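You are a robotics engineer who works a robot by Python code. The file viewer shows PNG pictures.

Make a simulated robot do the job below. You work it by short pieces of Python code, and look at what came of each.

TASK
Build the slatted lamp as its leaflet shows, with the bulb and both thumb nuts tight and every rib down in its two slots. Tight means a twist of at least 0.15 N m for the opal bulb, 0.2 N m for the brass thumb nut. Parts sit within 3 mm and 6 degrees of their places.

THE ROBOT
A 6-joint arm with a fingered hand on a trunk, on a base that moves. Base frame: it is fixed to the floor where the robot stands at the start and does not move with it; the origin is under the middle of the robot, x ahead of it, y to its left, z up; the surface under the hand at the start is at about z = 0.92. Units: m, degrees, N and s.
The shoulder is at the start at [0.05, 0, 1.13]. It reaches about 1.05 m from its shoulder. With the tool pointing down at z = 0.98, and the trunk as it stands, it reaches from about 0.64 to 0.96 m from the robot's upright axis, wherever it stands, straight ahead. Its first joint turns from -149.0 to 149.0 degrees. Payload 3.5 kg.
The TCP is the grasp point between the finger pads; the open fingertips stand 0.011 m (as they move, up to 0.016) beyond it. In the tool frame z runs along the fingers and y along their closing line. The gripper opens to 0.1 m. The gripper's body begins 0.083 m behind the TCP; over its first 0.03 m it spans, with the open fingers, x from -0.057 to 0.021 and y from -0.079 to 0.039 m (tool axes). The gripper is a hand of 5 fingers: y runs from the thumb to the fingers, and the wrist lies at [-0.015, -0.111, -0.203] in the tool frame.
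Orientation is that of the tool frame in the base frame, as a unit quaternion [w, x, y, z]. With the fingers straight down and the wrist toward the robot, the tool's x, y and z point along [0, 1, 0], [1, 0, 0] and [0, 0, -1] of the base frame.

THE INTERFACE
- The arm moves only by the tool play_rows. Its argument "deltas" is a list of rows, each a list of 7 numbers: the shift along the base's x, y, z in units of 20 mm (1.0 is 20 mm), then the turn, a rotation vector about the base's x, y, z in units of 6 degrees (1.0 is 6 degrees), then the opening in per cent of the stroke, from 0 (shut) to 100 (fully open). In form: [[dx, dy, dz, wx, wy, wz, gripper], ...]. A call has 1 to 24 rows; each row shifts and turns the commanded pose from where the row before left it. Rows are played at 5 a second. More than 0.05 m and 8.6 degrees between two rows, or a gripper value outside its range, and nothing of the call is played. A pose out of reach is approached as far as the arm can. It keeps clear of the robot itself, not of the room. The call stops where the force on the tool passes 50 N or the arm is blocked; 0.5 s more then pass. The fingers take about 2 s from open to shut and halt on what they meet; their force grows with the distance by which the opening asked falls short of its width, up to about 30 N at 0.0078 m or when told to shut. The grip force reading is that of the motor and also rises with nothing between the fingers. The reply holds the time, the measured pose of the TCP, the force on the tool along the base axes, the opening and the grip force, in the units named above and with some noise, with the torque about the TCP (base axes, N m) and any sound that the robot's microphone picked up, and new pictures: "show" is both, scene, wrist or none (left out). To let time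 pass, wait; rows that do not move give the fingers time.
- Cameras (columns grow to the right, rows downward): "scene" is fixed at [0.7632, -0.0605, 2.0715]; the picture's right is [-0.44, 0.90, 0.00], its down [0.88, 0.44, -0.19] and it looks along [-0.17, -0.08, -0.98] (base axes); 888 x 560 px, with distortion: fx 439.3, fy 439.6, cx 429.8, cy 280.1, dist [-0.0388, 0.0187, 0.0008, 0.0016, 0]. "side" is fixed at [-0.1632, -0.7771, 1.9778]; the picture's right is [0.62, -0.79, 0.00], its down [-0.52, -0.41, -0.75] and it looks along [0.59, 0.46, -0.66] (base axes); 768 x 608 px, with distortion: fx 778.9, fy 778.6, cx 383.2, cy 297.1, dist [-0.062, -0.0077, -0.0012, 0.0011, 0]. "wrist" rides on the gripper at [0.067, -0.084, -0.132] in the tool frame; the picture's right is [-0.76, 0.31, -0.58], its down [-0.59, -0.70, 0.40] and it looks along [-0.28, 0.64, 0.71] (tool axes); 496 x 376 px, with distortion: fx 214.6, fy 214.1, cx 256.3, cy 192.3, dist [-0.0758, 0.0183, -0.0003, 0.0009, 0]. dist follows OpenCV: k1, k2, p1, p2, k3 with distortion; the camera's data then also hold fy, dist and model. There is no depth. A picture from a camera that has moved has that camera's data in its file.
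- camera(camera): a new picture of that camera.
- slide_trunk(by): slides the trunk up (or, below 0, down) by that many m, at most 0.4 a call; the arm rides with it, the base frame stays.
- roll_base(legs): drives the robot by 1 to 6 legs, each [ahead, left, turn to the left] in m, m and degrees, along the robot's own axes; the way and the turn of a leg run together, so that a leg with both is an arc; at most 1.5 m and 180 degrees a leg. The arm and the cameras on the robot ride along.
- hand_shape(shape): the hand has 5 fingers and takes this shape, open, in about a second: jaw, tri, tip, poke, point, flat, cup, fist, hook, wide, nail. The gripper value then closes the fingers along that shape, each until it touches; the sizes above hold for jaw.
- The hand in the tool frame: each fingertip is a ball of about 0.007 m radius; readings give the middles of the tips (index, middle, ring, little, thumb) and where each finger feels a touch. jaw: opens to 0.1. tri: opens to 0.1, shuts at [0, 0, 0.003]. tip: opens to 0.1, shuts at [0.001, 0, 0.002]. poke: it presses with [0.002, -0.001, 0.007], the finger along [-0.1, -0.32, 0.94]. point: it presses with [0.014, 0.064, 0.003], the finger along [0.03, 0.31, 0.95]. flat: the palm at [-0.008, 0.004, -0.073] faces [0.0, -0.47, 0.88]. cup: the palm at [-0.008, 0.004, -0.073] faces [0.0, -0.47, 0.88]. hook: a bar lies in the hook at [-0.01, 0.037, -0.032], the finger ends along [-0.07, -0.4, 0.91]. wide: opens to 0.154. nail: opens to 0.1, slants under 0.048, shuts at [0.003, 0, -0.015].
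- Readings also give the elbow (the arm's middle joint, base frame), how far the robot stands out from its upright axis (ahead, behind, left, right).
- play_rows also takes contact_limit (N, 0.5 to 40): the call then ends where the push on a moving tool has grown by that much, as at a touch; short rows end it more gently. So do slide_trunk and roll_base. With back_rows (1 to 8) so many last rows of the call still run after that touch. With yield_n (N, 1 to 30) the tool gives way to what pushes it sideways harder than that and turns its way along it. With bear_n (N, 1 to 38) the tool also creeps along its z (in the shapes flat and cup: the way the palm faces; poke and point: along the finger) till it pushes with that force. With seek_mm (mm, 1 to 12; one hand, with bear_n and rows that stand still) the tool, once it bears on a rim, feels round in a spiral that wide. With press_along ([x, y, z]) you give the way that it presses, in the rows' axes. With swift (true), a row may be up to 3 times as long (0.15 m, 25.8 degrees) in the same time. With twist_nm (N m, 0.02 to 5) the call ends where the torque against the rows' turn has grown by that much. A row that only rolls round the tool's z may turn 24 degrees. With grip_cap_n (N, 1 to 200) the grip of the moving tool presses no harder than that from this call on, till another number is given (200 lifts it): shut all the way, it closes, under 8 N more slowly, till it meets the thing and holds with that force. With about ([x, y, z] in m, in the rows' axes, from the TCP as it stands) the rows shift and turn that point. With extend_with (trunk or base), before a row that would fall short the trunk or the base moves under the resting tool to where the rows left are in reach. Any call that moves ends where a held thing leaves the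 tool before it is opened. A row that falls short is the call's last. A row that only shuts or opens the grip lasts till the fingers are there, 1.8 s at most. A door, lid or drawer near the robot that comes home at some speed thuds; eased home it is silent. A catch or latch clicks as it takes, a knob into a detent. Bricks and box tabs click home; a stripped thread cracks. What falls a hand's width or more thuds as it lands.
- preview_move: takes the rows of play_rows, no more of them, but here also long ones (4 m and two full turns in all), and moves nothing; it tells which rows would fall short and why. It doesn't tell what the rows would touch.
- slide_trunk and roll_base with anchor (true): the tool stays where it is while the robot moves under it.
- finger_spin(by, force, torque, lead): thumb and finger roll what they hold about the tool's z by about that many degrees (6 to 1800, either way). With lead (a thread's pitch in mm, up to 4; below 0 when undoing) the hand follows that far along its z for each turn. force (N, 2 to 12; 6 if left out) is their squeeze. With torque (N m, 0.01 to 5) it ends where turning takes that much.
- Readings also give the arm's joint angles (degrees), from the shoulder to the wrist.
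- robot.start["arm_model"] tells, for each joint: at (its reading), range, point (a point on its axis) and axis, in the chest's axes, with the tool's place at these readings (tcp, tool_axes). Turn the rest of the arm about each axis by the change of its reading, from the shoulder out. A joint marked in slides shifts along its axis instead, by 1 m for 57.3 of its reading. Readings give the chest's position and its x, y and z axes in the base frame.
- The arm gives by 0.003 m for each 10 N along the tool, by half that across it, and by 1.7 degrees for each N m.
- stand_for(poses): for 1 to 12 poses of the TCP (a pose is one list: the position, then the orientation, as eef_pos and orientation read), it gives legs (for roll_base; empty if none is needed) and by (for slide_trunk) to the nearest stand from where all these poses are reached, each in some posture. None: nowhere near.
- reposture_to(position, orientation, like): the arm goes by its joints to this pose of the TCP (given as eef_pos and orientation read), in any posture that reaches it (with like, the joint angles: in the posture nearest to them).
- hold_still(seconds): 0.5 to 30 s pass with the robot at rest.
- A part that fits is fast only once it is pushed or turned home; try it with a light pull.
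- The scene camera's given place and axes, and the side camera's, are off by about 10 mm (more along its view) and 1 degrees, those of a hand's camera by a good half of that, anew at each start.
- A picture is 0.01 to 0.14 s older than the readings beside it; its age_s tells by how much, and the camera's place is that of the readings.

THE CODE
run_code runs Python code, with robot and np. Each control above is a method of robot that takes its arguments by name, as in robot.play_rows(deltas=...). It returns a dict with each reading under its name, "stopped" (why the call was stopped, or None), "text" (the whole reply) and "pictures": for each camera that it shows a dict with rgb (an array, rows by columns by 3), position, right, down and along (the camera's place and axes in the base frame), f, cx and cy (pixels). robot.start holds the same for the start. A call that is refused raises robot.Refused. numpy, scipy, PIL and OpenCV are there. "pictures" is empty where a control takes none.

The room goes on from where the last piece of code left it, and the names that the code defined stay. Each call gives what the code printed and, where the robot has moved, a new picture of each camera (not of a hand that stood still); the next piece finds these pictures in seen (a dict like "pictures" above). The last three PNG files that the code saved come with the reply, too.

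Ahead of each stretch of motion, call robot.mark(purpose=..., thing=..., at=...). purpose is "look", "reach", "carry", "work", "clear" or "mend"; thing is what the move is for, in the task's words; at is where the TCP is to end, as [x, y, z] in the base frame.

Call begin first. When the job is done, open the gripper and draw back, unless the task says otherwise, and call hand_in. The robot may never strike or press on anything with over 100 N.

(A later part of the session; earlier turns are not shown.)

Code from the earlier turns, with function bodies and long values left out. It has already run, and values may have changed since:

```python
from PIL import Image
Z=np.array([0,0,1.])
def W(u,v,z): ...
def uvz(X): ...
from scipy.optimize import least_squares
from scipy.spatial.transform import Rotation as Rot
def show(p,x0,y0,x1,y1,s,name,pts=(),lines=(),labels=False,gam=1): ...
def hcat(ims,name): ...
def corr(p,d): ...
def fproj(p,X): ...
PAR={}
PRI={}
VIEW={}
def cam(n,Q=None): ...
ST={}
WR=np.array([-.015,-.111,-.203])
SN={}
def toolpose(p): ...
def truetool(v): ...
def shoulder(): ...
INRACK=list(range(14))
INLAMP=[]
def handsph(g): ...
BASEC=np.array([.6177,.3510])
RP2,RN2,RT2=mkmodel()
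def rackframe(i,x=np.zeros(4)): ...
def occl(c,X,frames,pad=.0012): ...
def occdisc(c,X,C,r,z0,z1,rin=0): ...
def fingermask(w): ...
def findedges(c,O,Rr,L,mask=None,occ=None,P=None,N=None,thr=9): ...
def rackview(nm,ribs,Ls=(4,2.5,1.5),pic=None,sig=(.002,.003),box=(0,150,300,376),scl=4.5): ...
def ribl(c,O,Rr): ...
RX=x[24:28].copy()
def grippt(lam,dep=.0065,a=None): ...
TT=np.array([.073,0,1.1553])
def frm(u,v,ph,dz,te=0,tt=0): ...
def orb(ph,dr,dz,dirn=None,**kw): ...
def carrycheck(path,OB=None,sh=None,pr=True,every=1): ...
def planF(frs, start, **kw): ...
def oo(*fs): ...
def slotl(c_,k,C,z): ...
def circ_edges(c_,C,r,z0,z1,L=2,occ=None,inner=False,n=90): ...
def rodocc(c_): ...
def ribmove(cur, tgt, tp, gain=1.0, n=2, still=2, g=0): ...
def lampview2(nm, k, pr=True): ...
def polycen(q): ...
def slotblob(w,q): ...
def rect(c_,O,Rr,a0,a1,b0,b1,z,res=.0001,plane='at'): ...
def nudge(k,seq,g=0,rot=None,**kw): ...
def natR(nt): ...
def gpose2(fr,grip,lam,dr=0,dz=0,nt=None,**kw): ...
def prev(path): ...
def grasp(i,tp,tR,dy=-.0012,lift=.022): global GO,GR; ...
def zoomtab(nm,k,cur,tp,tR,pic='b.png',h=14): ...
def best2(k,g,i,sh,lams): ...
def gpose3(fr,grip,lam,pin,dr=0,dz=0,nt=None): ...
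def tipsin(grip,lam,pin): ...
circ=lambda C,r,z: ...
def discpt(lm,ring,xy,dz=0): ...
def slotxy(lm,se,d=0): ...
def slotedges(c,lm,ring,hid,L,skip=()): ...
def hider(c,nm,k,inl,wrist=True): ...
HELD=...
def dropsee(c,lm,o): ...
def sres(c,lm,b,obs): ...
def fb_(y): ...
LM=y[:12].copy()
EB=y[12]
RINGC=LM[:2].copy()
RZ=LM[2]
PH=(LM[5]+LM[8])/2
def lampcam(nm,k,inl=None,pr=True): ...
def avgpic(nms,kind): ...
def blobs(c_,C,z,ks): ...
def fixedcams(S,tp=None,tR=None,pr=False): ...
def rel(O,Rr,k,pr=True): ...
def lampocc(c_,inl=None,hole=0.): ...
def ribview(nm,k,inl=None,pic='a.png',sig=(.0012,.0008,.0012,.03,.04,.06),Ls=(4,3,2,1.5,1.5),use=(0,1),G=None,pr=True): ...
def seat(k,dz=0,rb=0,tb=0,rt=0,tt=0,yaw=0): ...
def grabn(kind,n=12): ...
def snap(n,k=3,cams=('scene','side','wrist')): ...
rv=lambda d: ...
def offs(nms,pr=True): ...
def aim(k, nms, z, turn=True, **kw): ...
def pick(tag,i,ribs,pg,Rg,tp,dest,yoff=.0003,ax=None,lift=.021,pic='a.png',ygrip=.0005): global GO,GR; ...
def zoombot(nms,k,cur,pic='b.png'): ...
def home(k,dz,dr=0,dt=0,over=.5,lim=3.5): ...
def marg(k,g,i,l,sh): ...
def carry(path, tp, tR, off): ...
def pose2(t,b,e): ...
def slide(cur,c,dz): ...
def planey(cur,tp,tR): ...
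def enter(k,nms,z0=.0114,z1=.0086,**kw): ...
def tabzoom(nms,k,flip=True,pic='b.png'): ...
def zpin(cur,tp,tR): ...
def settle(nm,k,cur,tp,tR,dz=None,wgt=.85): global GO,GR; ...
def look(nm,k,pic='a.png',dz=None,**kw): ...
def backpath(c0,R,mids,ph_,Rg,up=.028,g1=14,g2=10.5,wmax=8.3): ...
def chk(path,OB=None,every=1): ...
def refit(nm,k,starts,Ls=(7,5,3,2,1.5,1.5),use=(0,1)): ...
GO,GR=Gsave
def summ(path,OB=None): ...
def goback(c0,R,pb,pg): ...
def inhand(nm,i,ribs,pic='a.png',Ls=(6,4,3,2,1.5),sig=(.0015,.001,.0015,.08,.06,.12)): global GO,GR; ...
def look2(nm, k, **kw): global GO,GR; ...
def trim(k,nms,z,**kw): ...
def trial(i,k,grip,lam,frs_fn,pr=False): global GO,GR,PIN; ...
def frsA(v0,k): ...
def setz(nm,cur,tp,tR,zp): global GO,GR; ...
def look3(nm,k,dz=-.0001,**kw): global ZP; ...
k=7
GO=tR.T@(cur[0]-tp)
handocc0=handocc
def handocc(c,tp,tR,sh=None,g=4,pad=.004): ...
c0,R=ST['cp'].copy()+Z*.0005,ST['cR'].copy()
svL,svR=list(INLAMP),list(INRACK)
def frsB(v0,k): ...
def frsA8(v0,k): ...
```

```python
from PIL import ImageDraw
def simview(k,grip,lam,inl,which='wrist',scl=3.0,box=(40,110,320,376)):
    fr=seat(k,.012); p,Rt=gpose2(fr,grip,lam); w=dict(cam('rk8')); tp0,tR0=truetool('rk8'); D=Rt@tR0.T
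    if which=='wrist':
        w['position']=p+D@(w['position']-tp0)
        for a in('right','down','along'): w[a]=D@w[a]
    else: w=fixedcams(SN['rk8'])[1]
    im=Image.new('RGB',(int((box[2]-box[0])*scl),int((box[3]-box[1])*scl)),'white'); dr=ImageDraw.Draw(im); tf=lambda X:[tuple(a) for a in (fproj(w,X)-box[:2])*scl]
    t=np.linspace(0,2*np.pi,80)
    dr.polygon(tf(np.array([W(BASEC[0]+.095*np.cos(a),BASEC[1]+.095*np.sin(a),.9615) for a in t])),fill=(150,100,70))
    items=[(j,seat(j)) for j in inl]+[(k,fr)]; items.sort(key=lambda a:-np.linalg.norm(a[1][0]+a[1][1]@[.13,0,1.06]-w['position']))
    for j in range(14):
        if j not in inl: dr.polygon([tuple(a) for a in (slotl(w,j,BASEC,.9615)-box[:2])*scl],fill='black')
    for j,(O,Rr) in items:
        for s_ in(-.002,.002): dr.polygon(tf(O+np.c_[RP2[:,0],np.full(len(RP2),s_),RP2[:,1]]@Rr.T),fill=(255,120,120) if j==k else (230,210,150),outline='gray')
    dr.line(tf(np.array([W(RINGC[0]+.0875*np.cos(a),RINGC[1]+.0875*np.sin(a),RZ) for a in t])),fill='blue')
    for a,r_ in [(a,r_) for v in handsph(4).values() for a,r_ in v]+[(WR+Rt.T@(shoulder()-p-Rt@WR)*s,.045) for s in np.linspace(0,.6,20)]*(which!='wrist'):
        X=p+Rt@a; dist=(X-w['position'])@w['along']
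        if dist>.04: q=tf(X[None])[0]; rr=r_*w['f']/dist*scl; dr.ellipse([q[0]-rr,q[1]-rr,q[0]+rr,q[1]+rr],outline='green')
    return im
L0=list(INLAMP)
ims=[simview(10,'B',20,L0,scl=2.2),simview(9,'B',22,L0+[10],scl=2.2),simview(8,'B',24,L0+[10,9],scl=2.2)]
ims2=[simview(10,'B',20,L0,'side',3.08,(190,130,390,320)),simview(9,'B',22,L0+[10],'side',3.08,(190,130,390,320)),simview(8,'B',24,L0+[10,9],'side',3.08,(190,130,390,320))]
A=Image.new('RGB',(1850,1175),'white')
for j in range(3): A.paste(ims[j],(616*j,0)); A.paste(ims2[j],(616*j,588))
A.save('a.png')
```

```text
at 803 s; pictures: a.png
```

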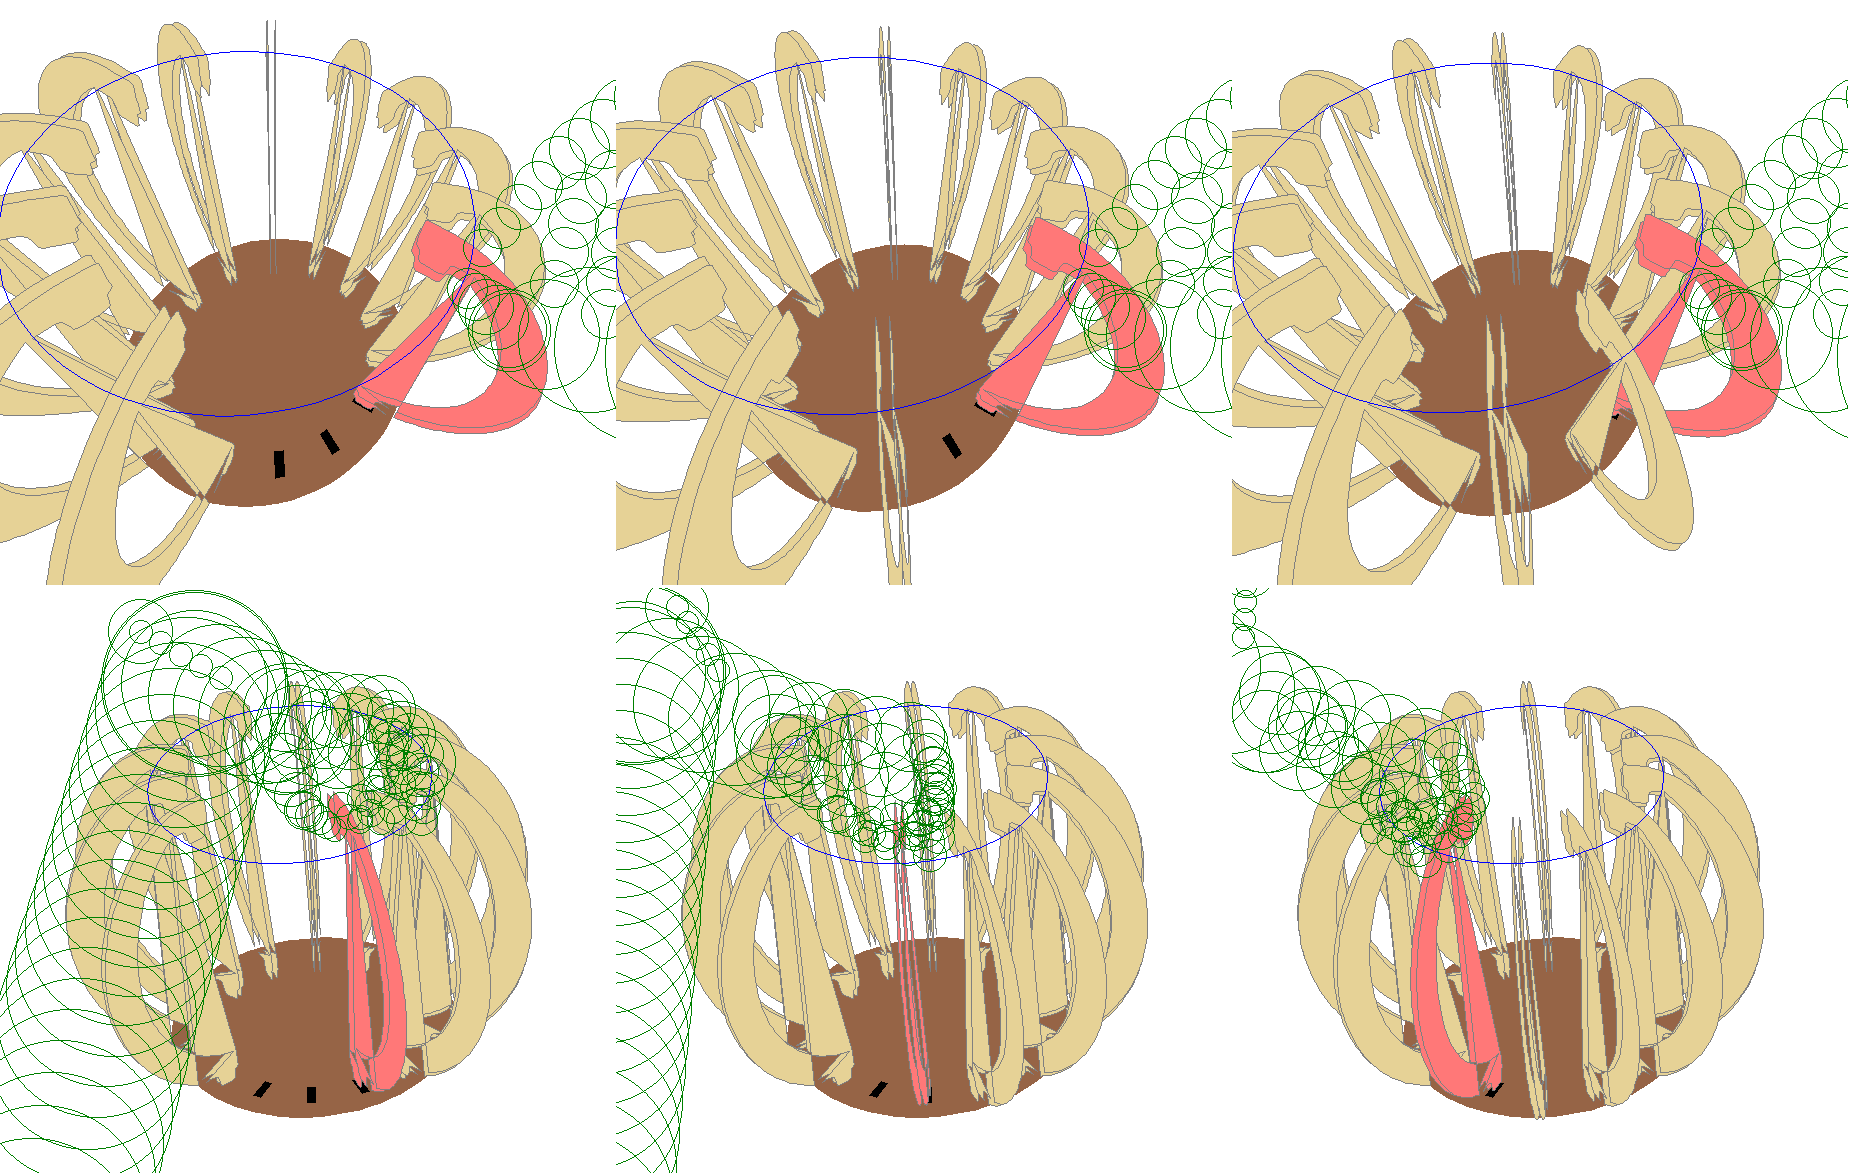

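```python
def frsA8(v0,k):
    phi=PH+k*360/14
    return [frm(.83,v0,180,.024),frm(.775,v0+.006,180,.029),frm(.68,.095,186,.03),frm(.595,.225,200,.028),orb(phi+10,.012,.022,phi-4),orb(phi+1,.002,.018,phi),seat(k,.0132)]
for lam in(28,30,32): trial(7,8,'A',lam,frsA8,pr=lam==30)
INLAMP.append(8); INRACK.remove(7)
trial(5,10,'B',20,frsB)
INLAMP.append(10); INRACK.remove(5)
trial(6,9,'B',21,frsB,pr=True)
INLAMP[:]=svL; INRACK[:]=svR
```

```text
7 8 A 28 pick [ 97.  -2. -28.] [ 18. 157.] n 15 (array([ 8.6, 25.9]), (0.002282257553395255, 'rib', 'lamp'), (0.013689322770979125, 'thumb', 'lamp')) end [133.  -2. -28.] [13. 82.]
[ 0.824 -0.042  1.184] [ 98.  -2. -30.] [ 18. 135.] [(11, 'rib', 'rackframe'), (22, 'rib', 'slats'), (21, 'thumb', 'ribs')]
[ 0.786 -0.041  1.188] [ 98.  -2. -30.] [ 16. 101.] [(25, 'rib', 'ribs'), (25, 'rib', 'slats'), (45, 'thumb', 'ribs')]
[ 0.749 -0.036  1.191] [ 98.  -2. -30.] [14. 67.] [(28, 'rib', 'slats'), (36, 'rib', 'ribs'), (76, 'thumb', 'ribs')]
[ 0.72  -0.017  1.191] [ 99.  -2. -30.] [12. 43.] [(29, 'rib', 'slats'), (67, 'rib', 'ribs'), (106, 'thumb', 'ribs')]
[0.698 0.014 1.192] [100.  -2. -30.] [11. 30.] [(29, 'rib', 'slats'), (105, 'rib', 'ribs'), (136, 'thumb', 'ribs')]
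[0.679 0.048 1.192] [101.  -2. -30.] [11. 25.] [(29, 'rib', 'slats'), (139, 'rib', 'rackframe'), (166, 'thumb', 'rackframe')]
[0.661 0.081 1.192] [103.  -2. -30.] [11. 21.] [(29, 'rib', 'slats'), (124, 'rib', 'leaflet'), (141, 'index', 'lampribs')]
[0.639 0.112 1.192] [106.  -2. -30.] [11. 17.] [(29, 'rib', 'slats'), (99, 'rib', 'lampribs'), (116, 'index', 'lampribs')]
[0.618 0.144 1.192] [109.  -2. -30.] [11. 17.] [(29, 'rib', 'slats'), (70, 'rib', 'lampribs'), (97, 'index', 'lampribs')]
[0.596 0.175 1.191] [112.  -2. -30.] [11. 20.] [(29, 'rib', 'slats'), (51, 'rib', 'lampribs'), (80, 'index', 'lamp')]
[0.575 0.207 1.19 ] [117.  -2. -30.] [11. 27.] [(28, 'rib', 'slats'), (41, 'rib', 'lamp'), (56, 'index', 'lamp')]
[0.554 0.239 1.189] [121.  -2. -30.] [12. 36.] [(18, 'rib', 'lamp'), (26, 'rib', 'slats'), (40, 'index', 'lamp')]
[0.536 0.271 1.185] [127.  -2. -30.] [13. 51.] [(12, 'rib', 'lamp'), (23, 'rib', 'slats'), (30, 'index', 'lamp')]
[0.535 0.293 1.179] [133.  -2. -30.] [16. 72.] [(6, 'rib', 'lamp'), (16, 'rib', 'slats'), (17, 'thumb', 'lamp')]
[0.536 0.294 1.175] [133.  -2. -30.] [16. 73.] [(2, 'rib', 'lamp'), (13, 'rib', 'slats'), (14, 'thumb', 'lamp')]
7 8 A 30 pick [ 97.  -2. -30.] [ 21. 148.] n 15 (array([10.8, 16.8]), (0.002282257553395131, 'rib', 'lamp'), (0.013501689289491685, 'thumb', 'lamp')) end [133.  -2. -30.] [16. 73.]
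7 8 A 32 pick [ 98.  -2. -32.] [ 25. 138.] n 15 (array([13.1,  7.7]), (0.002282257553395027, 'rib', 'lamp'), (0.0134759700230986, 'thumb', 'lamp')) end [133.  -3. -32.] [19. 63.]
5 10 B 20 pick [-83.   4.  20.] [ 21. 152.] n 16 (array([18.7, 18. ]), (0.0018186531559360704, 'rib', 'lamp'), (0.014718051929392326, 'thumb', 'lamp')) end [ 4.  5. 19.] [31. 52.]
[ 0.833 -0.069  1.189] [-83.   5.  21.] [ 18. 159.] [(11, 'rib', 'rackframe'), (22, 'rib', 'slats'), (30, 'thumb', 'rackframe')]
[ 0.793 -0.069  1.193] [-82.   5.  21.] [ 17. 135.] [(26, 'rib', 'slats'), (38, 'rib', 'rackframe'), (61, 'index', 'rackframe')]
[ 0.759 -0.062  1.196] [-79.   5.  21.] [ 17. 102.] [(29, 'rib', 'slats'), (72, 'rib', 'rackframe'), (92, 'index', 'rackframe')]
[ 0.739 -0.029  1.198] [-75.   5.  21.] [17. 94.] [(31, 'rib', 'slats'), (91, 'rib', 'rackframe'), (111, 'index', 'rackframe')]
[0.724 0.008 1.199] [-73.   5.  21.] [16. 94.] [(31, 'rib', 'slats'), (106, 'rib', 'rackframe'), (124, 'index', 'rackframe')]
[0.702 0.041 1.199] [-69.   5.  21.] [16. 87.] [(31, 'rib', 'slats'), (127, 'rib', 'rackframe'), (145, 'index', 'rackframe')]
[0.676 0.071 1.198] [-64.   5.  21.] [16. 76.] [(31, 'rib', 'slats'), (126, 'rib', 'leaflet'), (146, 'thumb', 'lampribs')]
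[0.648 0.099 1.198] [-59.   5.  21.] [16. 63.] [(30, 'rib', 'slats'), (107, 'rib', 'lampribs'), (120, 'thumb', 'lampribs')]
[0.62  0.127 1.197] [-54.   5.  21.] [17. 52.] [(30, 'rib', 'slats'), (76, 'rib', 'lampribs'), (97, 'thumb', 'lampribs')]
[0.59  0.153 1.196] [-47.   5.  21.] [19. 40.] [(29, 'rib', 'slats'), (42, 'rib', 'lampribs'), (78, 'thumb', 'lampribs')]
[0.559 0.178 1.195] [-41.   5.  21.] [20. 27.] [(27, 'rib', 'slats'), (33, 'rib', 'lampribs'), (76, 'thumb', 'lampribs')]
[0.541 0.209 1.193] [-33.   5.  21.] [24. 25.] [(26, 'rib', 'slats'), (46, 'rib', 'lamp'), (69, 'index', 'lampribs')]
[0.556 0.244 1.191] [-25.   5.  21.] [30. 45.] [(14, 'rib', 'lamp'), (23, 'rib', 'slats'), (41, 'thumb', 'lamp')]
[0.572 0.272 1.183] [-22.   5.  21.] [32. 68.] [(6, 'rib', 'lamp'), (16, 'rib', 'slats'), (18, 'thumb', 'lamp')]
[0.573 0.273 1.179] [-22.   5.  21.] [32. 68.] [(2, 'rib', 'lamp'), (12, 'rib', 'slats'), (14, 'thumb', 'lamp')]
6 9 B 21 pick [-83.   5.  21.] [ 20. 146.] n 15 (array([15.8, 25.1]), (0.0018642210110424075, 'rib', 'lamp'), (0.01442410222752832, 'thumb', 'lamp')) end [-22.   5.  21.] [32. 68.]
at 803 s; pictures: none, as the robot has not moved
```

```python
lam=30; PIN_next=grippt(lam); pg,Rg=gpose2(rackframe(7,RX),'A',lam); ph_=pg-Rg[:,2]*.028
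pb=backpath(c0,R,[((.56,.275,1.207),(99,-1,-28),13),((.69,.13,1.21),(95,-1,-29),11),((.80,-.003,1.202),(96,-2,-30),10.5)],ph_,Rg)
mm,cl=summ(pb)
if mm.min()>8 and cl[0]>.01:
    r=goback(c0,R,pb,pg); PIN=PIN_next
    snap('rl1'); rackview('rl1',[6,7],Ls=(6,4,2.5,1.5)); tp,tR=truetool('rl1'); print((Rg.T@(pg-tp)*1e3).round(1),np.degrees(Rot.from_matrix(Rg.T@tR).as_rotvec()).round(1))
```

```text
13 [11.5 48.1] (0.014195125423483501, 'thumb', 'lampribs')
t 805.5 uvz [0.5129 0.3349 1.1894] ori [102.76  -0.04 -26.99] F [ 0.1 -0.2  0.2] T [ 0.03  0.   -0.02] w 0.0136 gf 0.0 q [-35.1, 108.2, 0.0, 3.7, 13.5, -65.5, -58.5]  
  > joints allow a turn about the tool's z of: [170.0, -90.0]
   err mm [-0.   0.2  1.2]
t 809.3 uvz [ 0.8288 -0.0438  1.1871] ori [ 97.3   -1.62 -30.12] F [ 0.8  0.3 -0.4] T [ 0.   -0.01  0.  ] w 0.0112 gf 0.0 q [14.0, 105.5, 0.0, 8.0, 37.2, -79.4, -100.3]  
  > mean force: [0.03, -0.24, -0.29]
  > joints allow a turn about the tool's z of: [250.0, -90.0]
   err mm [-0.1 -1.5  1. ]
rl1 delta [-0.1  0.6 -0.9  0.2  0.3 -2.4] n 209 med |res| 0.14
[ 1.2  1.1 28.6] [-0.3 -0.2  0.1]
at 809 s; pictures: scene, wrist, side
```

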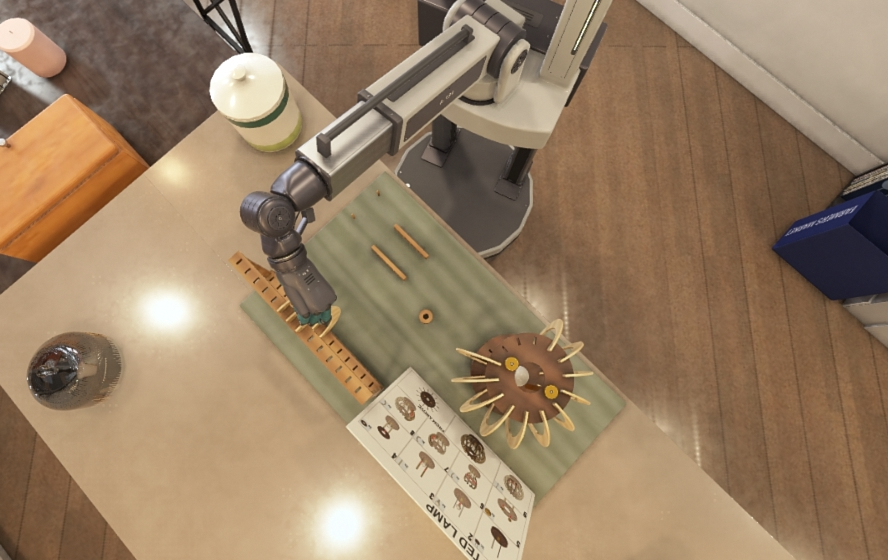

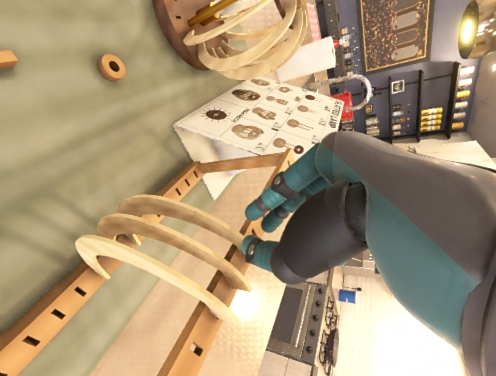

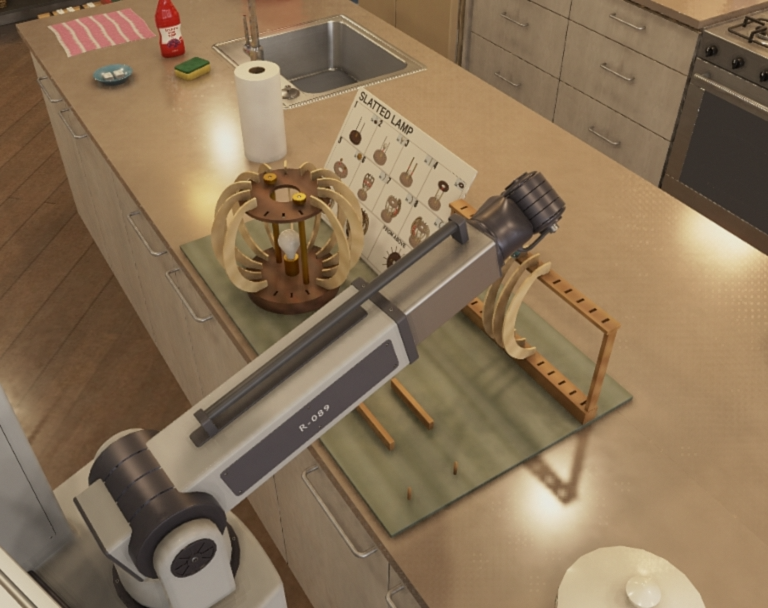

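```python
k=8
O_,R_=seat(k); dest=O_+R_@[PIN[0],0,PIN[1]]
res=pick('rl',7,[6,7],pg,Rg,tp,dest)
if res: cur,tp,tR=res; ZP=zpin(cur,tp,tR); print(ZP,PIN)
```

```text
t 810.4 uvz [ 0.8416 -0.0414  1.162 ] ori [ 97.3   -1.62 -30.12] F [-0.6  0.8  0. ] T [-0.02 -0.04  0.01] w 0.0112 gf 0.1 q [13.9, 103.0, 0.0, 8.4, 37.5, -77.3, -101.9]  
  > mean force: [0.41, -0.07, -0.32]
  > joints allow a turn about the tool's z of: [250.0, -90.0]
   err mm [-0.4 -1.3  1.3]
rl2 delta [ 0.1  1.3  0.3  0.2 -0.2 -1.1] n 184 med |res| 0.16
left to go (tool xyz) mm [-0.2 -0.8 -0.6]
t 812.1 uvz [ 0.8426 -0.0409  1.162 ] ori [ 97.3   -1.62 -30.12] F [-0.3 -0.3 -0.6] T [ 0.01 -0.03 -0.04] w 0.0 gf 12.0 q [14.0, 103.0, 0.0, 8.4, 37.5, -77.4, -101.9]  
  > mean force: [0.03, 0.14, -0.14]
  > touch: [[0.0095, -0.0001, 0.0022], [-0.0092, -0.0013, 0.0034], -, -, [0.0001, -0.0041, 0.0028]]
  > joints allow a turn about the tool's z of: [250.0, -90.0]
   err mm [0.6 0.5 0.6]
t 813.2 uvz [ 0.8415 -0.0417  1.1836] ori [ 97.3   -1.62 -30.12] F [ 0.4  0.1 -0.6] T [-0.03  0.01 -0.01] w 0.0 gf 12.6 q [14.0, 104.9, 0.0, 8.7, 37.3, -78.9, -100.7]  
  > mean force: [0.12, 0.17, -0.15]
  > touch: [[0.0085, 0.0003, 0.0018], [-0.009, 0.0004, 0.0041], -, -, [-0.0004, -0.0039, 0.0029]]
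  > joints allow a turn about the tool's z of: [250.0, -90.0]
   err mm [-0.5 -0.3  1.2]
[[0.0078, 0.0052, 0.0025], [-0.0095, 0.0039, 0.0036], [-0.0233, -0.0195, -0.0547], [-0.0314, -0.0168, -0.062], [0.0001, -0.0083, 0.0024]]
rl3 delta [ 2.  -0.3  0.  -0.2 -0.4 -0.4] n 114 med |res| 0.16
  62.6 (0, 0, 7) [0.2 0.2 4.5] [-0.1  1.7 -0.2]
  62.6 (0, 0, 0) [0.1 0.3 4.5] [ 0.1  1.9 -0.3]
  60.0 (0, 0, -7) [0.2 1.1 4.2] [ 0.1 -0.  -5.5]
  44.9 (-4, 0, 7) [-3.   1.7  8.1] [-0.2  1.3 -0.2]
  40.6 (4, 0, 7) [ 1.5  0.7 -0.2] [1.4 3.9 0.3]
normal [ 0.049 -0.999 -0.004] pin in tool [ 0.3 -1.2  3.2] top tab [ 0.8687 -0.0408  1.1765] bottom [ 0.8695 -0.0418  0.9827]
1.1595677548427574 [0.0981 1.1593]
at 813 s; pictures: scene, wrist, side, a.png
```

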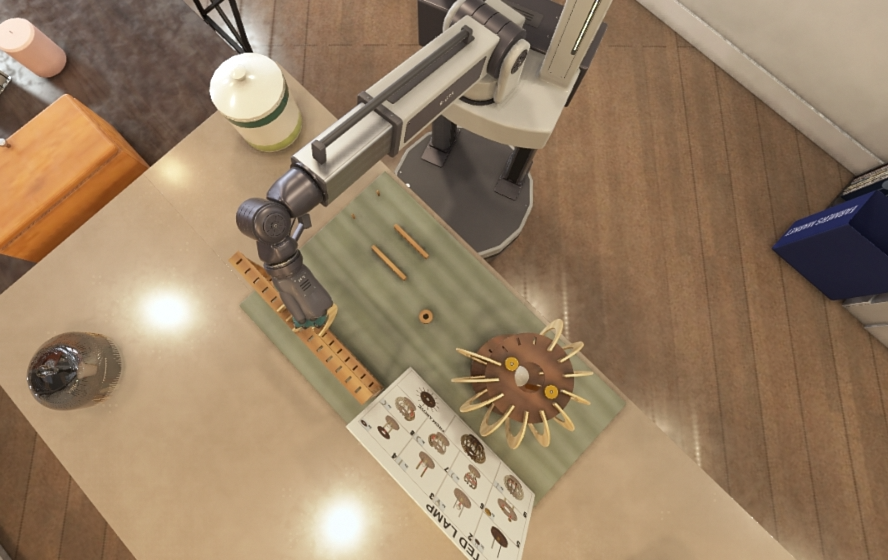

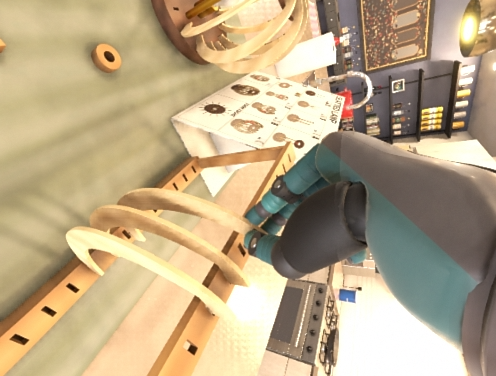

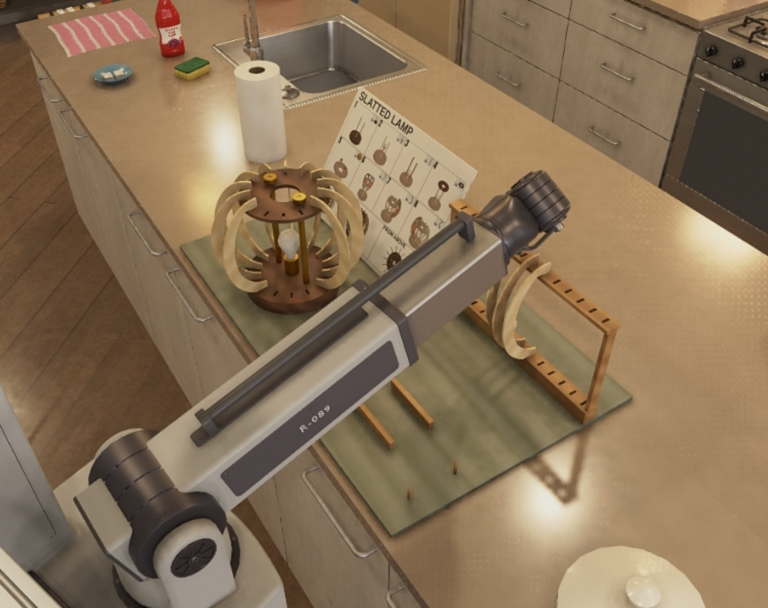

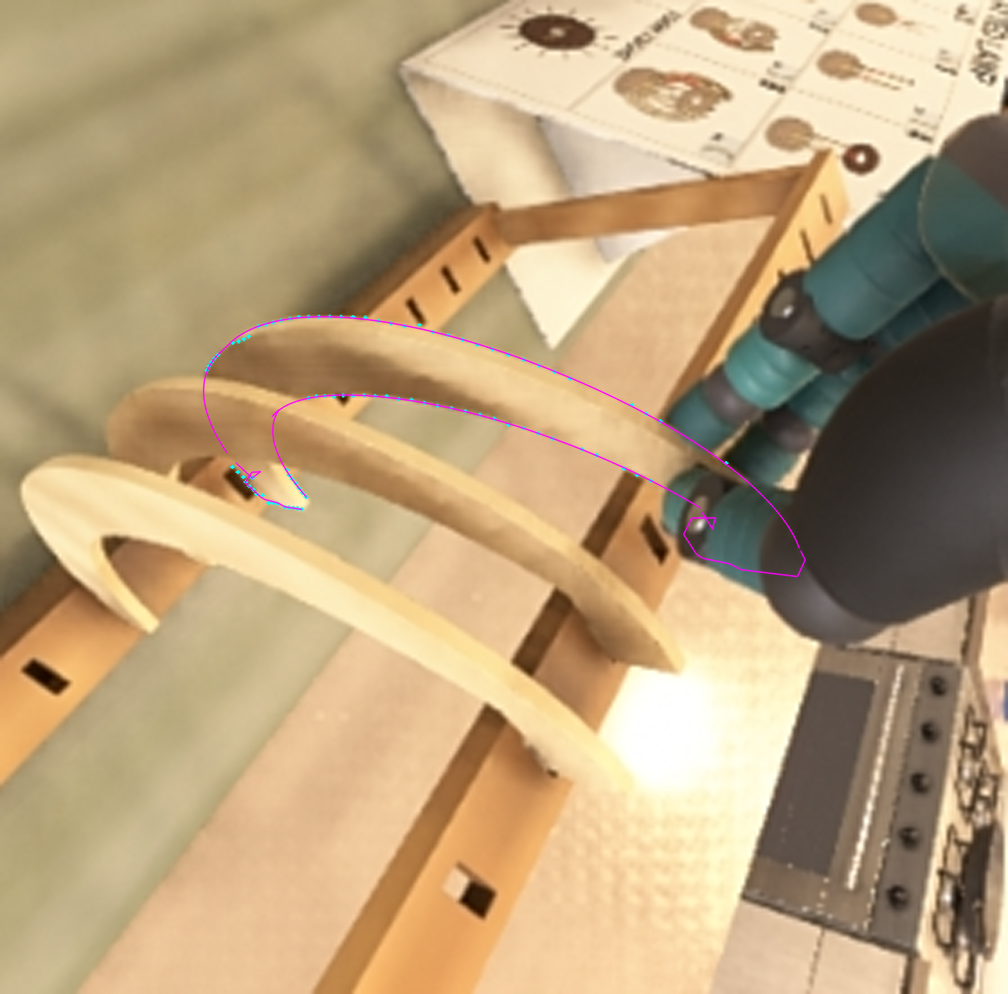

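```python
ZP=PIN[1]; phi=PH+k*360/14; v0=uvz(cur[0]+cur[1]@TT)[1]
frs=frsA8(v0,k)
path=planF(frs,cur,wmax=8.2); cc=carrycheck(path,pr=False); print(len(path),cc)
if cc[0].min()>4 and cc[1][0]>.0015:
    r=carry(path,tp,tR,W(.7,.4,.5)*1e-3)
    if r and not r['stopped']: cur,tp,tR=look3('rl4',k,dz=0.0003)
```

```text
15 (array([10.9, 11. ]), (0.0022822575533948553, 'rib', 'lamp'), (0.01387089388620591, 'thumb', 'lamp'))
t 817.3 uvz [0.5325 0.2945 1.1752] ori [128.34  -1.5  -29.96] F [ 0.2  0.2 -0.2] T [-0.    0.01  0.02] w 0.0 gf 11.8 q [-25.6, 106.5, 0.0, 3.7, 33.3, -75.6, -92.7]  
  > mean force: [-0.06, 0.07, -0.27]
  > touch: [[0.0085, -0.0002, 0.0023], [-0.009, 0.0004, 0.0039], -, -, [0.0004, -0.0037, 0.0032]]
  > joints allow a turn about the tool's z of: [30.0, -90.0]
   err mm [-1.8 -0.6  0.4]
[(108, [0.5, -0.1, 1.2]), (108, [0.5, -0.1, 1.2]), (54, [-2.9, 1.5, 5.4]), (108, [0.5, -0.1, 1.2]), (108, [0.5, -0.1, 1.2])]
rl4 delta [3.1 1.3 1.2 0.8 3.8 0.8] sd [0.43 0.61 0.65 2.94 1.82 2.02] n [21, 29] med 0.11
 prior   bottom (r,t,z) mm [-0.69 -1.33 13.64]  top [-0.96 -1.95 13.78]  rot (e,t,z) [ 0.4  -0.05 -0.05]
rib fit: shift mm [-0.67 -0.56 -1.23] turn [ 0.54 -0.28  1.11] bias px [ 0.12 -0.05  0.  ] n [125, 53, 0] med 0.09 sd [0.32 0.39 1.09 0.05 0.27 0.17]
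   bottom (r,t,z) mm [-0.38 -0.39 12.31]  top [-1.56 -2.85 12.42]  rot (e,t,z) [ 0.94 -0.33  1.06]
 by pick height dz 1.75 used 1.49; plane y -2.15 fingers -1.10   bottom (r,t,z) mm [ 0.31  0.02 13.78]  top [ 0.76 -1.44 13.91]  rot (e,t,z) [0.65 0.16 1.06]
 off rl4 [0.32 2.64 0.97] [-0.19 -0.04 -0.05]
   bottom (r,t,z) mm [-0.9  -0.59 11.54]  top [-1.57 -3.17 11.66]  rot (e,t,z) [ 0.98 -0.18  1.12]
 by pick height dz 2.69 used 0.30; plane y -0.67 fingers -1.10   bottom (r,t,z) mm [-0.76 -0.51 11.84]  top [-1.1  -2.89 11.96]  rot (e,t,z) [ 0.92 -0.08  1.12]
ZP 1.1613468653284134 [ 0.027 -1.    -0.002]
at 817 s; pictures: scene, wrist, side, a.png
```

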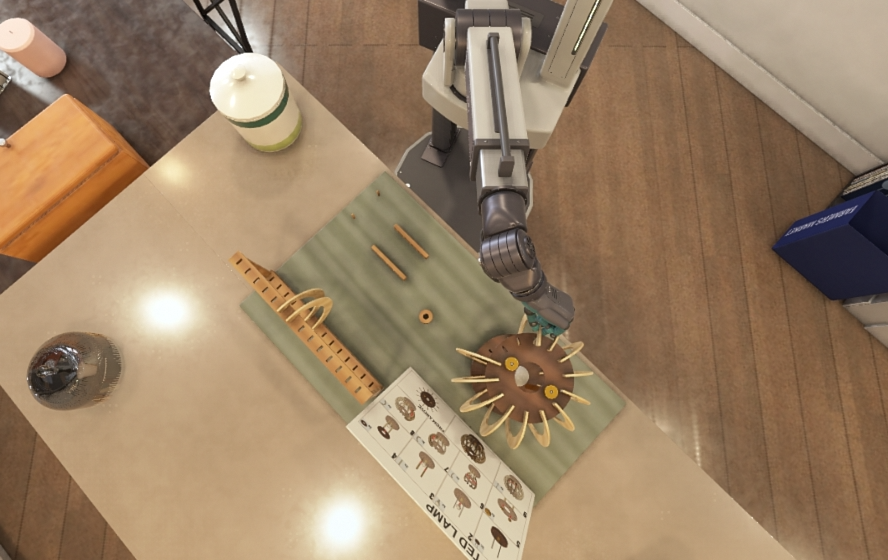

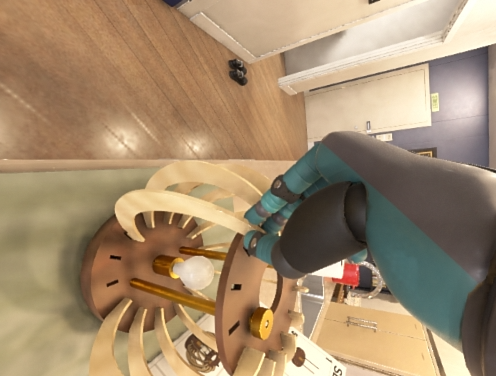

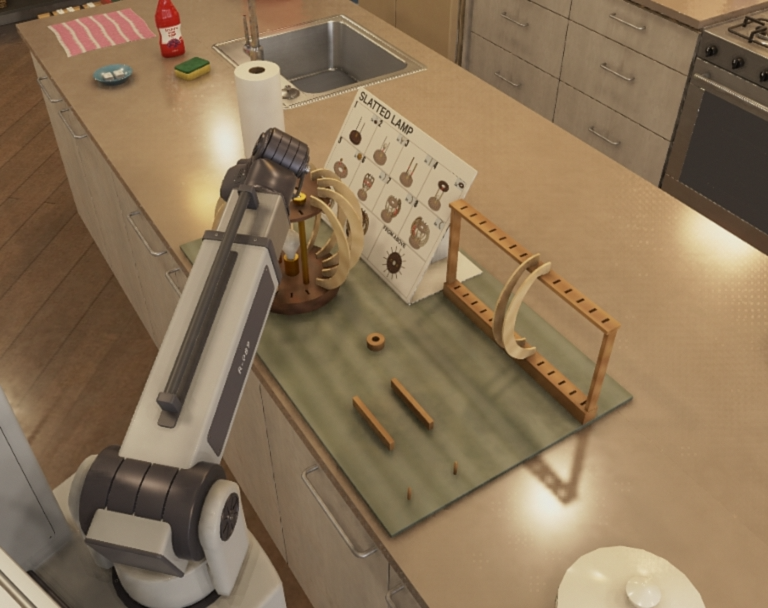

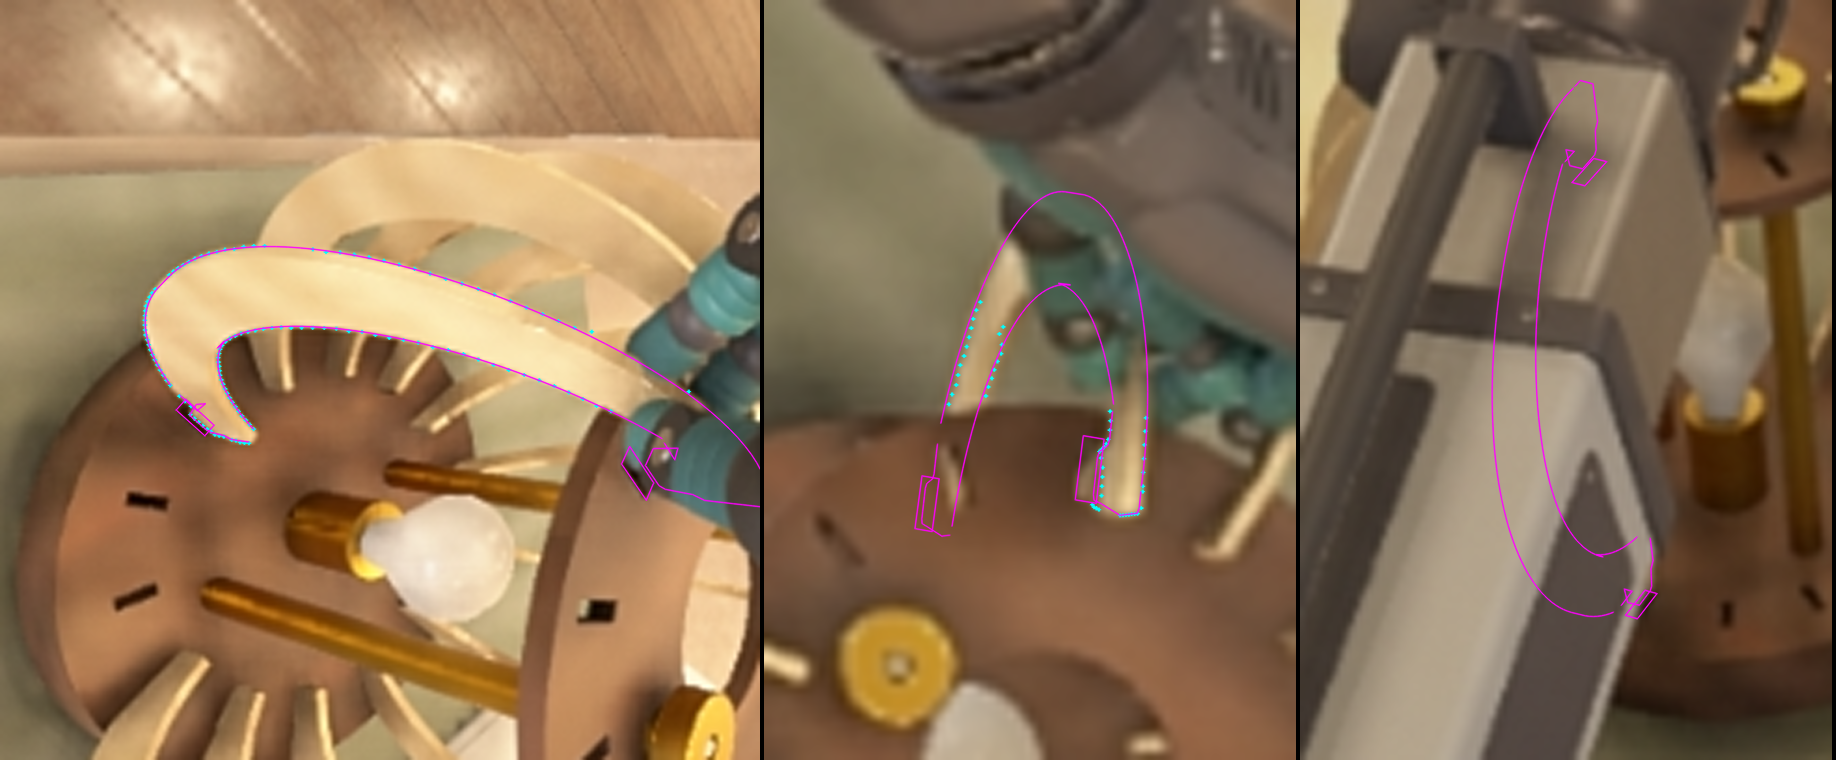

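```python
ORDER=[3,2,1,0,13,12,11,4,5,6,7,8,10,9]
VINL={}
for tag,kk in(('rf',12),('rg',11),('rh',4),('ri',5),('rj',6),('rk',7),('rl',8)):
    for n in SN:
        if n.startswith(tag) and len(n)==3 and n[2].isdigit() and int(n[2])>=4 and n in VIEW: VINL[n]=ORDER[:ORDER.index(kk)]
print(list(VINL))
SEAT={j:seat(j) for j in range(14)}
def seatocc(c_,j,inl,held=()):
    fr=[SEAT[i] for i in inl if i!=j]+list(held); rc=rodocc(c_)
    return lambda X:occdisc(c_,X,W(*RINGC,0),.089,RZ-.0085,RZ,.0275)|occl(c_,X,fr,pad=.002)|(X[:,2]<.963)|rc(X)|occdisc(c_,X,W(*BASEC,0),.096,.93,.9605)
def ribpose(fr,y):
    P=np.array([.073,0,1.06]); R_=fr[1]@Rot.from_rotvec(y[3:6]).as_matrix(); return fr[0]+fr[1]@(P+y[:3])-R_@P,R_
def edgesS(c_,fr,L,mask,occ):
    d=findedges(c_,*fr,L,mask,occ)
    if not len(d[0]): return None
    X=fr[0]+d[1]@fr[1].T; n3=np.c_[RN2[d[0],0],0*d[0],RN2[d[0],1]]@fr[1].T; return d+(np.sign(((fproj(c_,X+n3*.001)-fproj(c_,X))*d[3]).sum(1)),)
def eres(c_,fr,d,b=0): return (((fproj(c_,fr[0]+d[1]@fr[1].T)-d[2])*d[3]).sum(1)+b*d[5])*d[4]
FM={}
def fmask(n):
    if n not in FM: FM[n]=fingermask(SN[n]['wrist'])
    return FM[n]
def fitseat(j,views,fixed,Ls=(3,2,1.5),sig=(.0015,.0006,.002,.004,.008,.05),pr=True):
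    fr0=seat(j); y=np.zeros(8); C=[]
    for n in views:
        if j in VINL[n]: c_=cam(n); C.append((c_,fmask(n),seatocc(c_,j,VINL[n],HELD.get(n,[])),.5,6))
    for n,inl in fixed:
        if j in inl:
            tp_,tR_=toolpose(SN[n]['wrist'])
            for c_ in fixedcams(SN[n]): C.append((c_,None,oo(seatocc(c_,j,inl,HELD.get(n,[])),handocc0(c_,tp_,tR_,np.array(SN[n]['sh']))),.5,7))
    for L in Ls:
        fr=ribpose(fr0,y); D=[edgesS(c_,fr,L if b==6 else min(L,2),m,o) for c_,m,o,_,b in C]
        f=lambda z:(lambda fr_:np.r_[np.concatenate([eres(c[0],fr_,d,z[c[4]])/c[3]/max(1,L/2) for c,d in zip(C,D) if d is not None]),z[:6]/np.array(sig)*2,z[6:]/.15])(ribpose(fr0,z))
        so=least_squares(f,y,x_scale=[1e-3]*3+[1e-2]*3+[.1]*2,loss='cauchy'); y=so.x
    SEAT[j]=ribpose(fr0,y); sd=np.sqrt(np.diag(np.linalg.pinv(so.jac.T@so.jac)))
    if pr: print(j,'n',sum(len(d[0]) for d in D if d is not None),'sdz %.2f'%(sd[2]*1e3),'med %.2f'%(np.median(np.abs(so.fun))*.5),end=''); rel(*SEAT[j],j)
views=['rf6','rf8','rg5','rg8','rh5','rh7','ri6','ri8','rj5','rj7','rk5','rk7']
fixed=[('rl1',ORDER[:11]),('rk1',ORDER[:10]),('rj1',ORDER[:9])]
import time; t0=time.time()
for j in ORDER[:11]: fitseat(j,views,fixed)
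print(time.time()-t0)
```

```text
['rf4', 'rf5', 'rf6', 'rf7', 'rf8', 'rf9', 'rg4', 'rg5', 'rg6', 'rg7', 'rg8', 'rg9', 'rh4', 'rh5', 'rh6', 'rh7', 'rh8', 'ri4', 'ri5', 'ri6', 'ri7', 'ri8', 'rj4', 'rj5', 'rj6', 'rj7', 'rj8', 'rk4', 'rk5', 'rk6', 'rk7', 'rk8', 'rl4']
3 n 1035 sdz 0.16 med 0.17   bottom (r,t,z) mm [ 0.08  0.25 -0.07]  top [ 0.89 -0.25  0.07]  rot (e,t,z) [-0.01  0.39  1.13]
2 n 921 sdz 0.21 med 0.19   bottom (r,t,z) mm [-0.38 -0.02 -0.68]  top [ 1.4   0.06 -0.55]  rot (e,t,z) [-0.22  0.6   1.68]
1 n 975 sdz 0.15 med 0.15   bottom (r,t,z) mm [ 0.96 -0.37 -0.13]  top [ 0.85 -0.48  0.01]  rot (e,t,z) [-0.18 -0.06  0.07]
0 n 1080 sdz 0.14 med 0.19   bottom (r,t,z) mm [0.17 0.38 0.21]  top [0.83 0.1  0.35]  rot (e,t,z) [-0.1   0.07 -1.  ]
13 n 1054 sdz 0.12 med 0.23   bottom (r,t,z) mm [0.09 0.4  0.32]  top [1.23 0.45 0.46]  rot (e,t,z) [-0.13  0.15 -0.95]
12 n 1198 sdz 0.15 med 0.19   bottom (r,t,z) mm [0.56 0.18 0.25]  top [1.25 0.29 0.39]  rot (e,t,z) [-0.05 -0.01  0.31]
11 n 1166 sdz 0.11 med 0.16   bottom (r,t,z) mm [ 0.93 -1.3   0.87]  top [ 1.26 -0.42  1.01]  rot (e,t,z) [-0.18 -0.11  0.21]
4 n 860 sdz 0.20 med 0.15   bottom (r,t,z) mm [-0.    0.47 -0.64]  top [ 1.02 -0.42 -0.51]  rot (e,t,z) [0.19 0.51 0.22]
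5 n 828 sdz 0.18 med 0.14   bottom (r,t,z) mm [ 0.18  0.2  -0.53]  top [ 1.09 -0.71 -0.39]  rot (e,t,z) [ 0.28  0.49 -0.41]
6 n 639 sdz 0.22 med 0.19   bottom (r,t,z) mm [ 0.52 -0.09 -0.32]  top [ 0.75 -0.55 -0.18]  rot (e,t,z) [ 0.25  0.26 -0.28]
7 n 269 sdz 0.31 med 0.14   bottom (r,t,z) mm [ 0.72 -0.03 -0.5 ]  top [ 0.5  -0.85 -0.37]  rot (e,t,z) [ 0.42  0.06 -0.3 ]
9.056696891784668
at 817 s; pictures: none, as the robot has not moved
```

```python
def joint(nm,k,zp,zs=.0004,ys=.0004,Ls=(2.5,2,1.5),use=(0,1),pic='a.png',land=True,pr=True,yb=0.):
    global GO,GR
    S=SN[nm]; w=S['wrist']; inl=list(INLAMP); M=fmask(nm); cams=fixedcams(S); sh=np.array(S['sh']); pin=np.array([PIN[0],0,PIN[1]])
    xc=PAR['d_'+nm].copy(); tp,tR=truetool(nm); O0,R0=tp+tR@GO,tR@GR; P0=O0+R0@pin; F=np.array(S['r']['fingertips']); yf=((F[0,1]+F[1,1])/2+F[4,1])/2+.00055+yb
    def rp(y): R_=R0@Rot.from_rotvec(y[3:6]).as_matrix(); return P0+R0@y[:3]-R_@pin,R_
    nl=len(inl) if land else 0; x=np.r_[xc,np.zeros(6+3+3*nl)]
    for L in Ls:
        c=corr(w,PAR['wrist']+x[:6]); tp,tR=toolpose(c); fr=rp(x[6:12]); HELD[nm]=[fr]; h=hider(c,nm,None,inl)
        ob=[slotedges(c,LM,ring,lambda X:h(X,ring),L,skip=inl) for ring in(1,0)]; ob[0]=dropsee(c,LM,ob[0])
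        X,E,nn=circ_edges(c,RINGC,.0875,RZ-.008,RZ,L=L+.5,occ=lambda X:h(X,1))
        Dw=edgesS(c,fr,L,M,seatocc(c,k,inl)); Df=[edgesS(cams[j],fr,min(L,1.5),None,oo(seatocc(cams[j],k,inl),handocc(cams[j],tp,tR,sh))) if j in use else None for j in(0,1)]
        DL=[edgesS(c,SEAT[j],min(L,2),M,seatocc(c,j,inl,[fr])) for j in inl[:nl]]
        def f(y):
            c_=corr(w,PAR['wrist']+y[:6]); fr_=rp(y[6:12]); tp_,tR_=toolpose(c_); s=max(1,L/2)
            out=[sres(c_,LM,EB,ob)/.2/s,((fproj(c_,X)-E)*nn).sum(1)/1.5,eres(c_,fr_,Dw,y[12])/.35/s]
            out+=[eres(cams[j],fr_,d,y[13+j])/.5 for j,d in enumerate(Df) if d is not None]
            out+=[eres(c_,(SEAT[j][0]+y[15+3*a:18+3*a],SEAT[j][1]),d)/.7 for a,(j,d) in enumerate(zip(inl,DL)) if d is not None]
            e=np.concatenate(out); e=np.sign(e)*np.sqrt(np.log1p(e**2))
            return np.r_[e,y[:6]/PRI['d_'+nm][1],y[6:9]/.002,y[9:12]/.05,y[12:15]/.2,y[15:]/.0003,(zpin(fr_,tp_,tR_)-zp)/zs,(planey(fr_,tp_,tR_)-yf)/ys]
        so=least_squares(f,x,x_scale=np.r_[[1e-3]*9,[1e-2]*3,[.1]*3,[1e-3]*(3*nl)],max_nfev=12); x=so.x
    PAR['d_'+nm]=x[:6]; c=cam(nm); tp,tR=truetool(nm); cur=rp(x[6:12]); GO,GR=tR.T@(cur[0]-tp),tR.T@cur[1]; HELD[nm]=[cur]; cov=np.linalg.pinv(so.jac.T@so.jac)
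    g=lambda y:np.concatenate(rel(*rp(y),k,pr=False)[0]); J=np.array([(g(x[6:12]+np.eye(6)[i]*1e-5)-g(x[6:12]))/1e-5 for i in range(6)]).T; sd=np.sqrt(np.diag(J@cov[6:12,6:12]@J.T))
    if pr:
        print(nm,'delta',(x[:6]*1e3).round(1),'n',[len(o[0]) for o in ob],len(Dw[0]),[0 if d is None else len(d[0]) for d in Df],sum(len(d[0]) for d in DL if d is not None),'zpin-ZP %.2f plane-fingers %.2f'%((zpin(cur,tp,tR)-zp)*1e3,(planey(cur,tp,tR)-yf)*1e3),'sd',sd.round(2),'turned',np.degrees(x[9:12]).round(2)); rel(*cur,k)
    if pic:
        O,Rr=cur; ims=[]; q=fproj(c,O+np.array([[.073,0,.96],[.15,0,1.06],[.073,0,1.16]])@Rr.T); m=q.mean(0); h=max(np.abs(q-m).max()+15,70); sl=lambda c_:[slotl(c_,k,BASEC,.9615),slotl(c_,k,RINGC,RZ)]
        ims.append(show(w,m[0]-h,m[1]-h,m[0]+h,m[1]+h,380/h,None,lines=ribl(c,O,Rr)+sl(c),pts=np.vstack([Dw[2]]+[d[2] for d in DL if d is not None]+[o[1] for o in ob])))
        for j in(0,1):
            c_=cams[j]; h=(45,70)[j]; q=fproj(c_,O+Rr@[.1,0,1.07])[0]; ims.append(show(c_,q[0]-h*.7,q[1]-h,q[0]+h*.7,q[1]+h,380/h,None,lines=ribl(c_,O,Rr)+sl(c_),pts=Df[j][2] if Df[j] is not None else np.zeros((0,2))))
        hcat(ims,pic)
    return cur,tp,tR
t0=time.time(); ZP=PIN[1]
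cur,tp,tR=joint('rl4',k,ZP,land=False,pic=None); offs(['rl4']); cur,tp,tR=joint('rl4',k,ZP); offs(['rl4']); print(time.time()-t0)
```

```text
rl4 delta [ 3.9  1.3  2.6  4.2  5.8 -3.4] n [21, 36] 124 [47, 0] 0 zpin-ZP 0.38 plane-fingers -0.70 sd [0.46 0.17 0.36 0.27 0.19 0.35] turned [-0.18 -0.06 -0.37]
   bottom (r,t,z) mm [-1.02 -0.4  13.08]  top [-1.58 -2.19 13.2 ]  rot (e,t,z) [ 0.74 -0.14  0.76]
 off rl4 [1.05 3.8  0.55] [-0.31  0.09 -0.33]
rl4 delta [ 3.2  2.5  1.8 -3.4  4.3  0.8] n [21, 36] 124 [47, 0] 500 zpin-ZP 0.35 plane-fingers -0.54 sd [0.38 0.16 0.34 0.27 0.19 0.33] turned [-0.04 -0.11  0.46]
   bottom (r,t,z) mm [-0.53 -0.49 13.08]  top [-1.48 -2.17 13.21]  rot (e,t,z) [ 0.71 -0.26  1.21]
 off rl4 [0.89 3.19 0.59] [-0.2   0.08  0.16]
4.82907772064209
at 817 s; pictures: a.png
```

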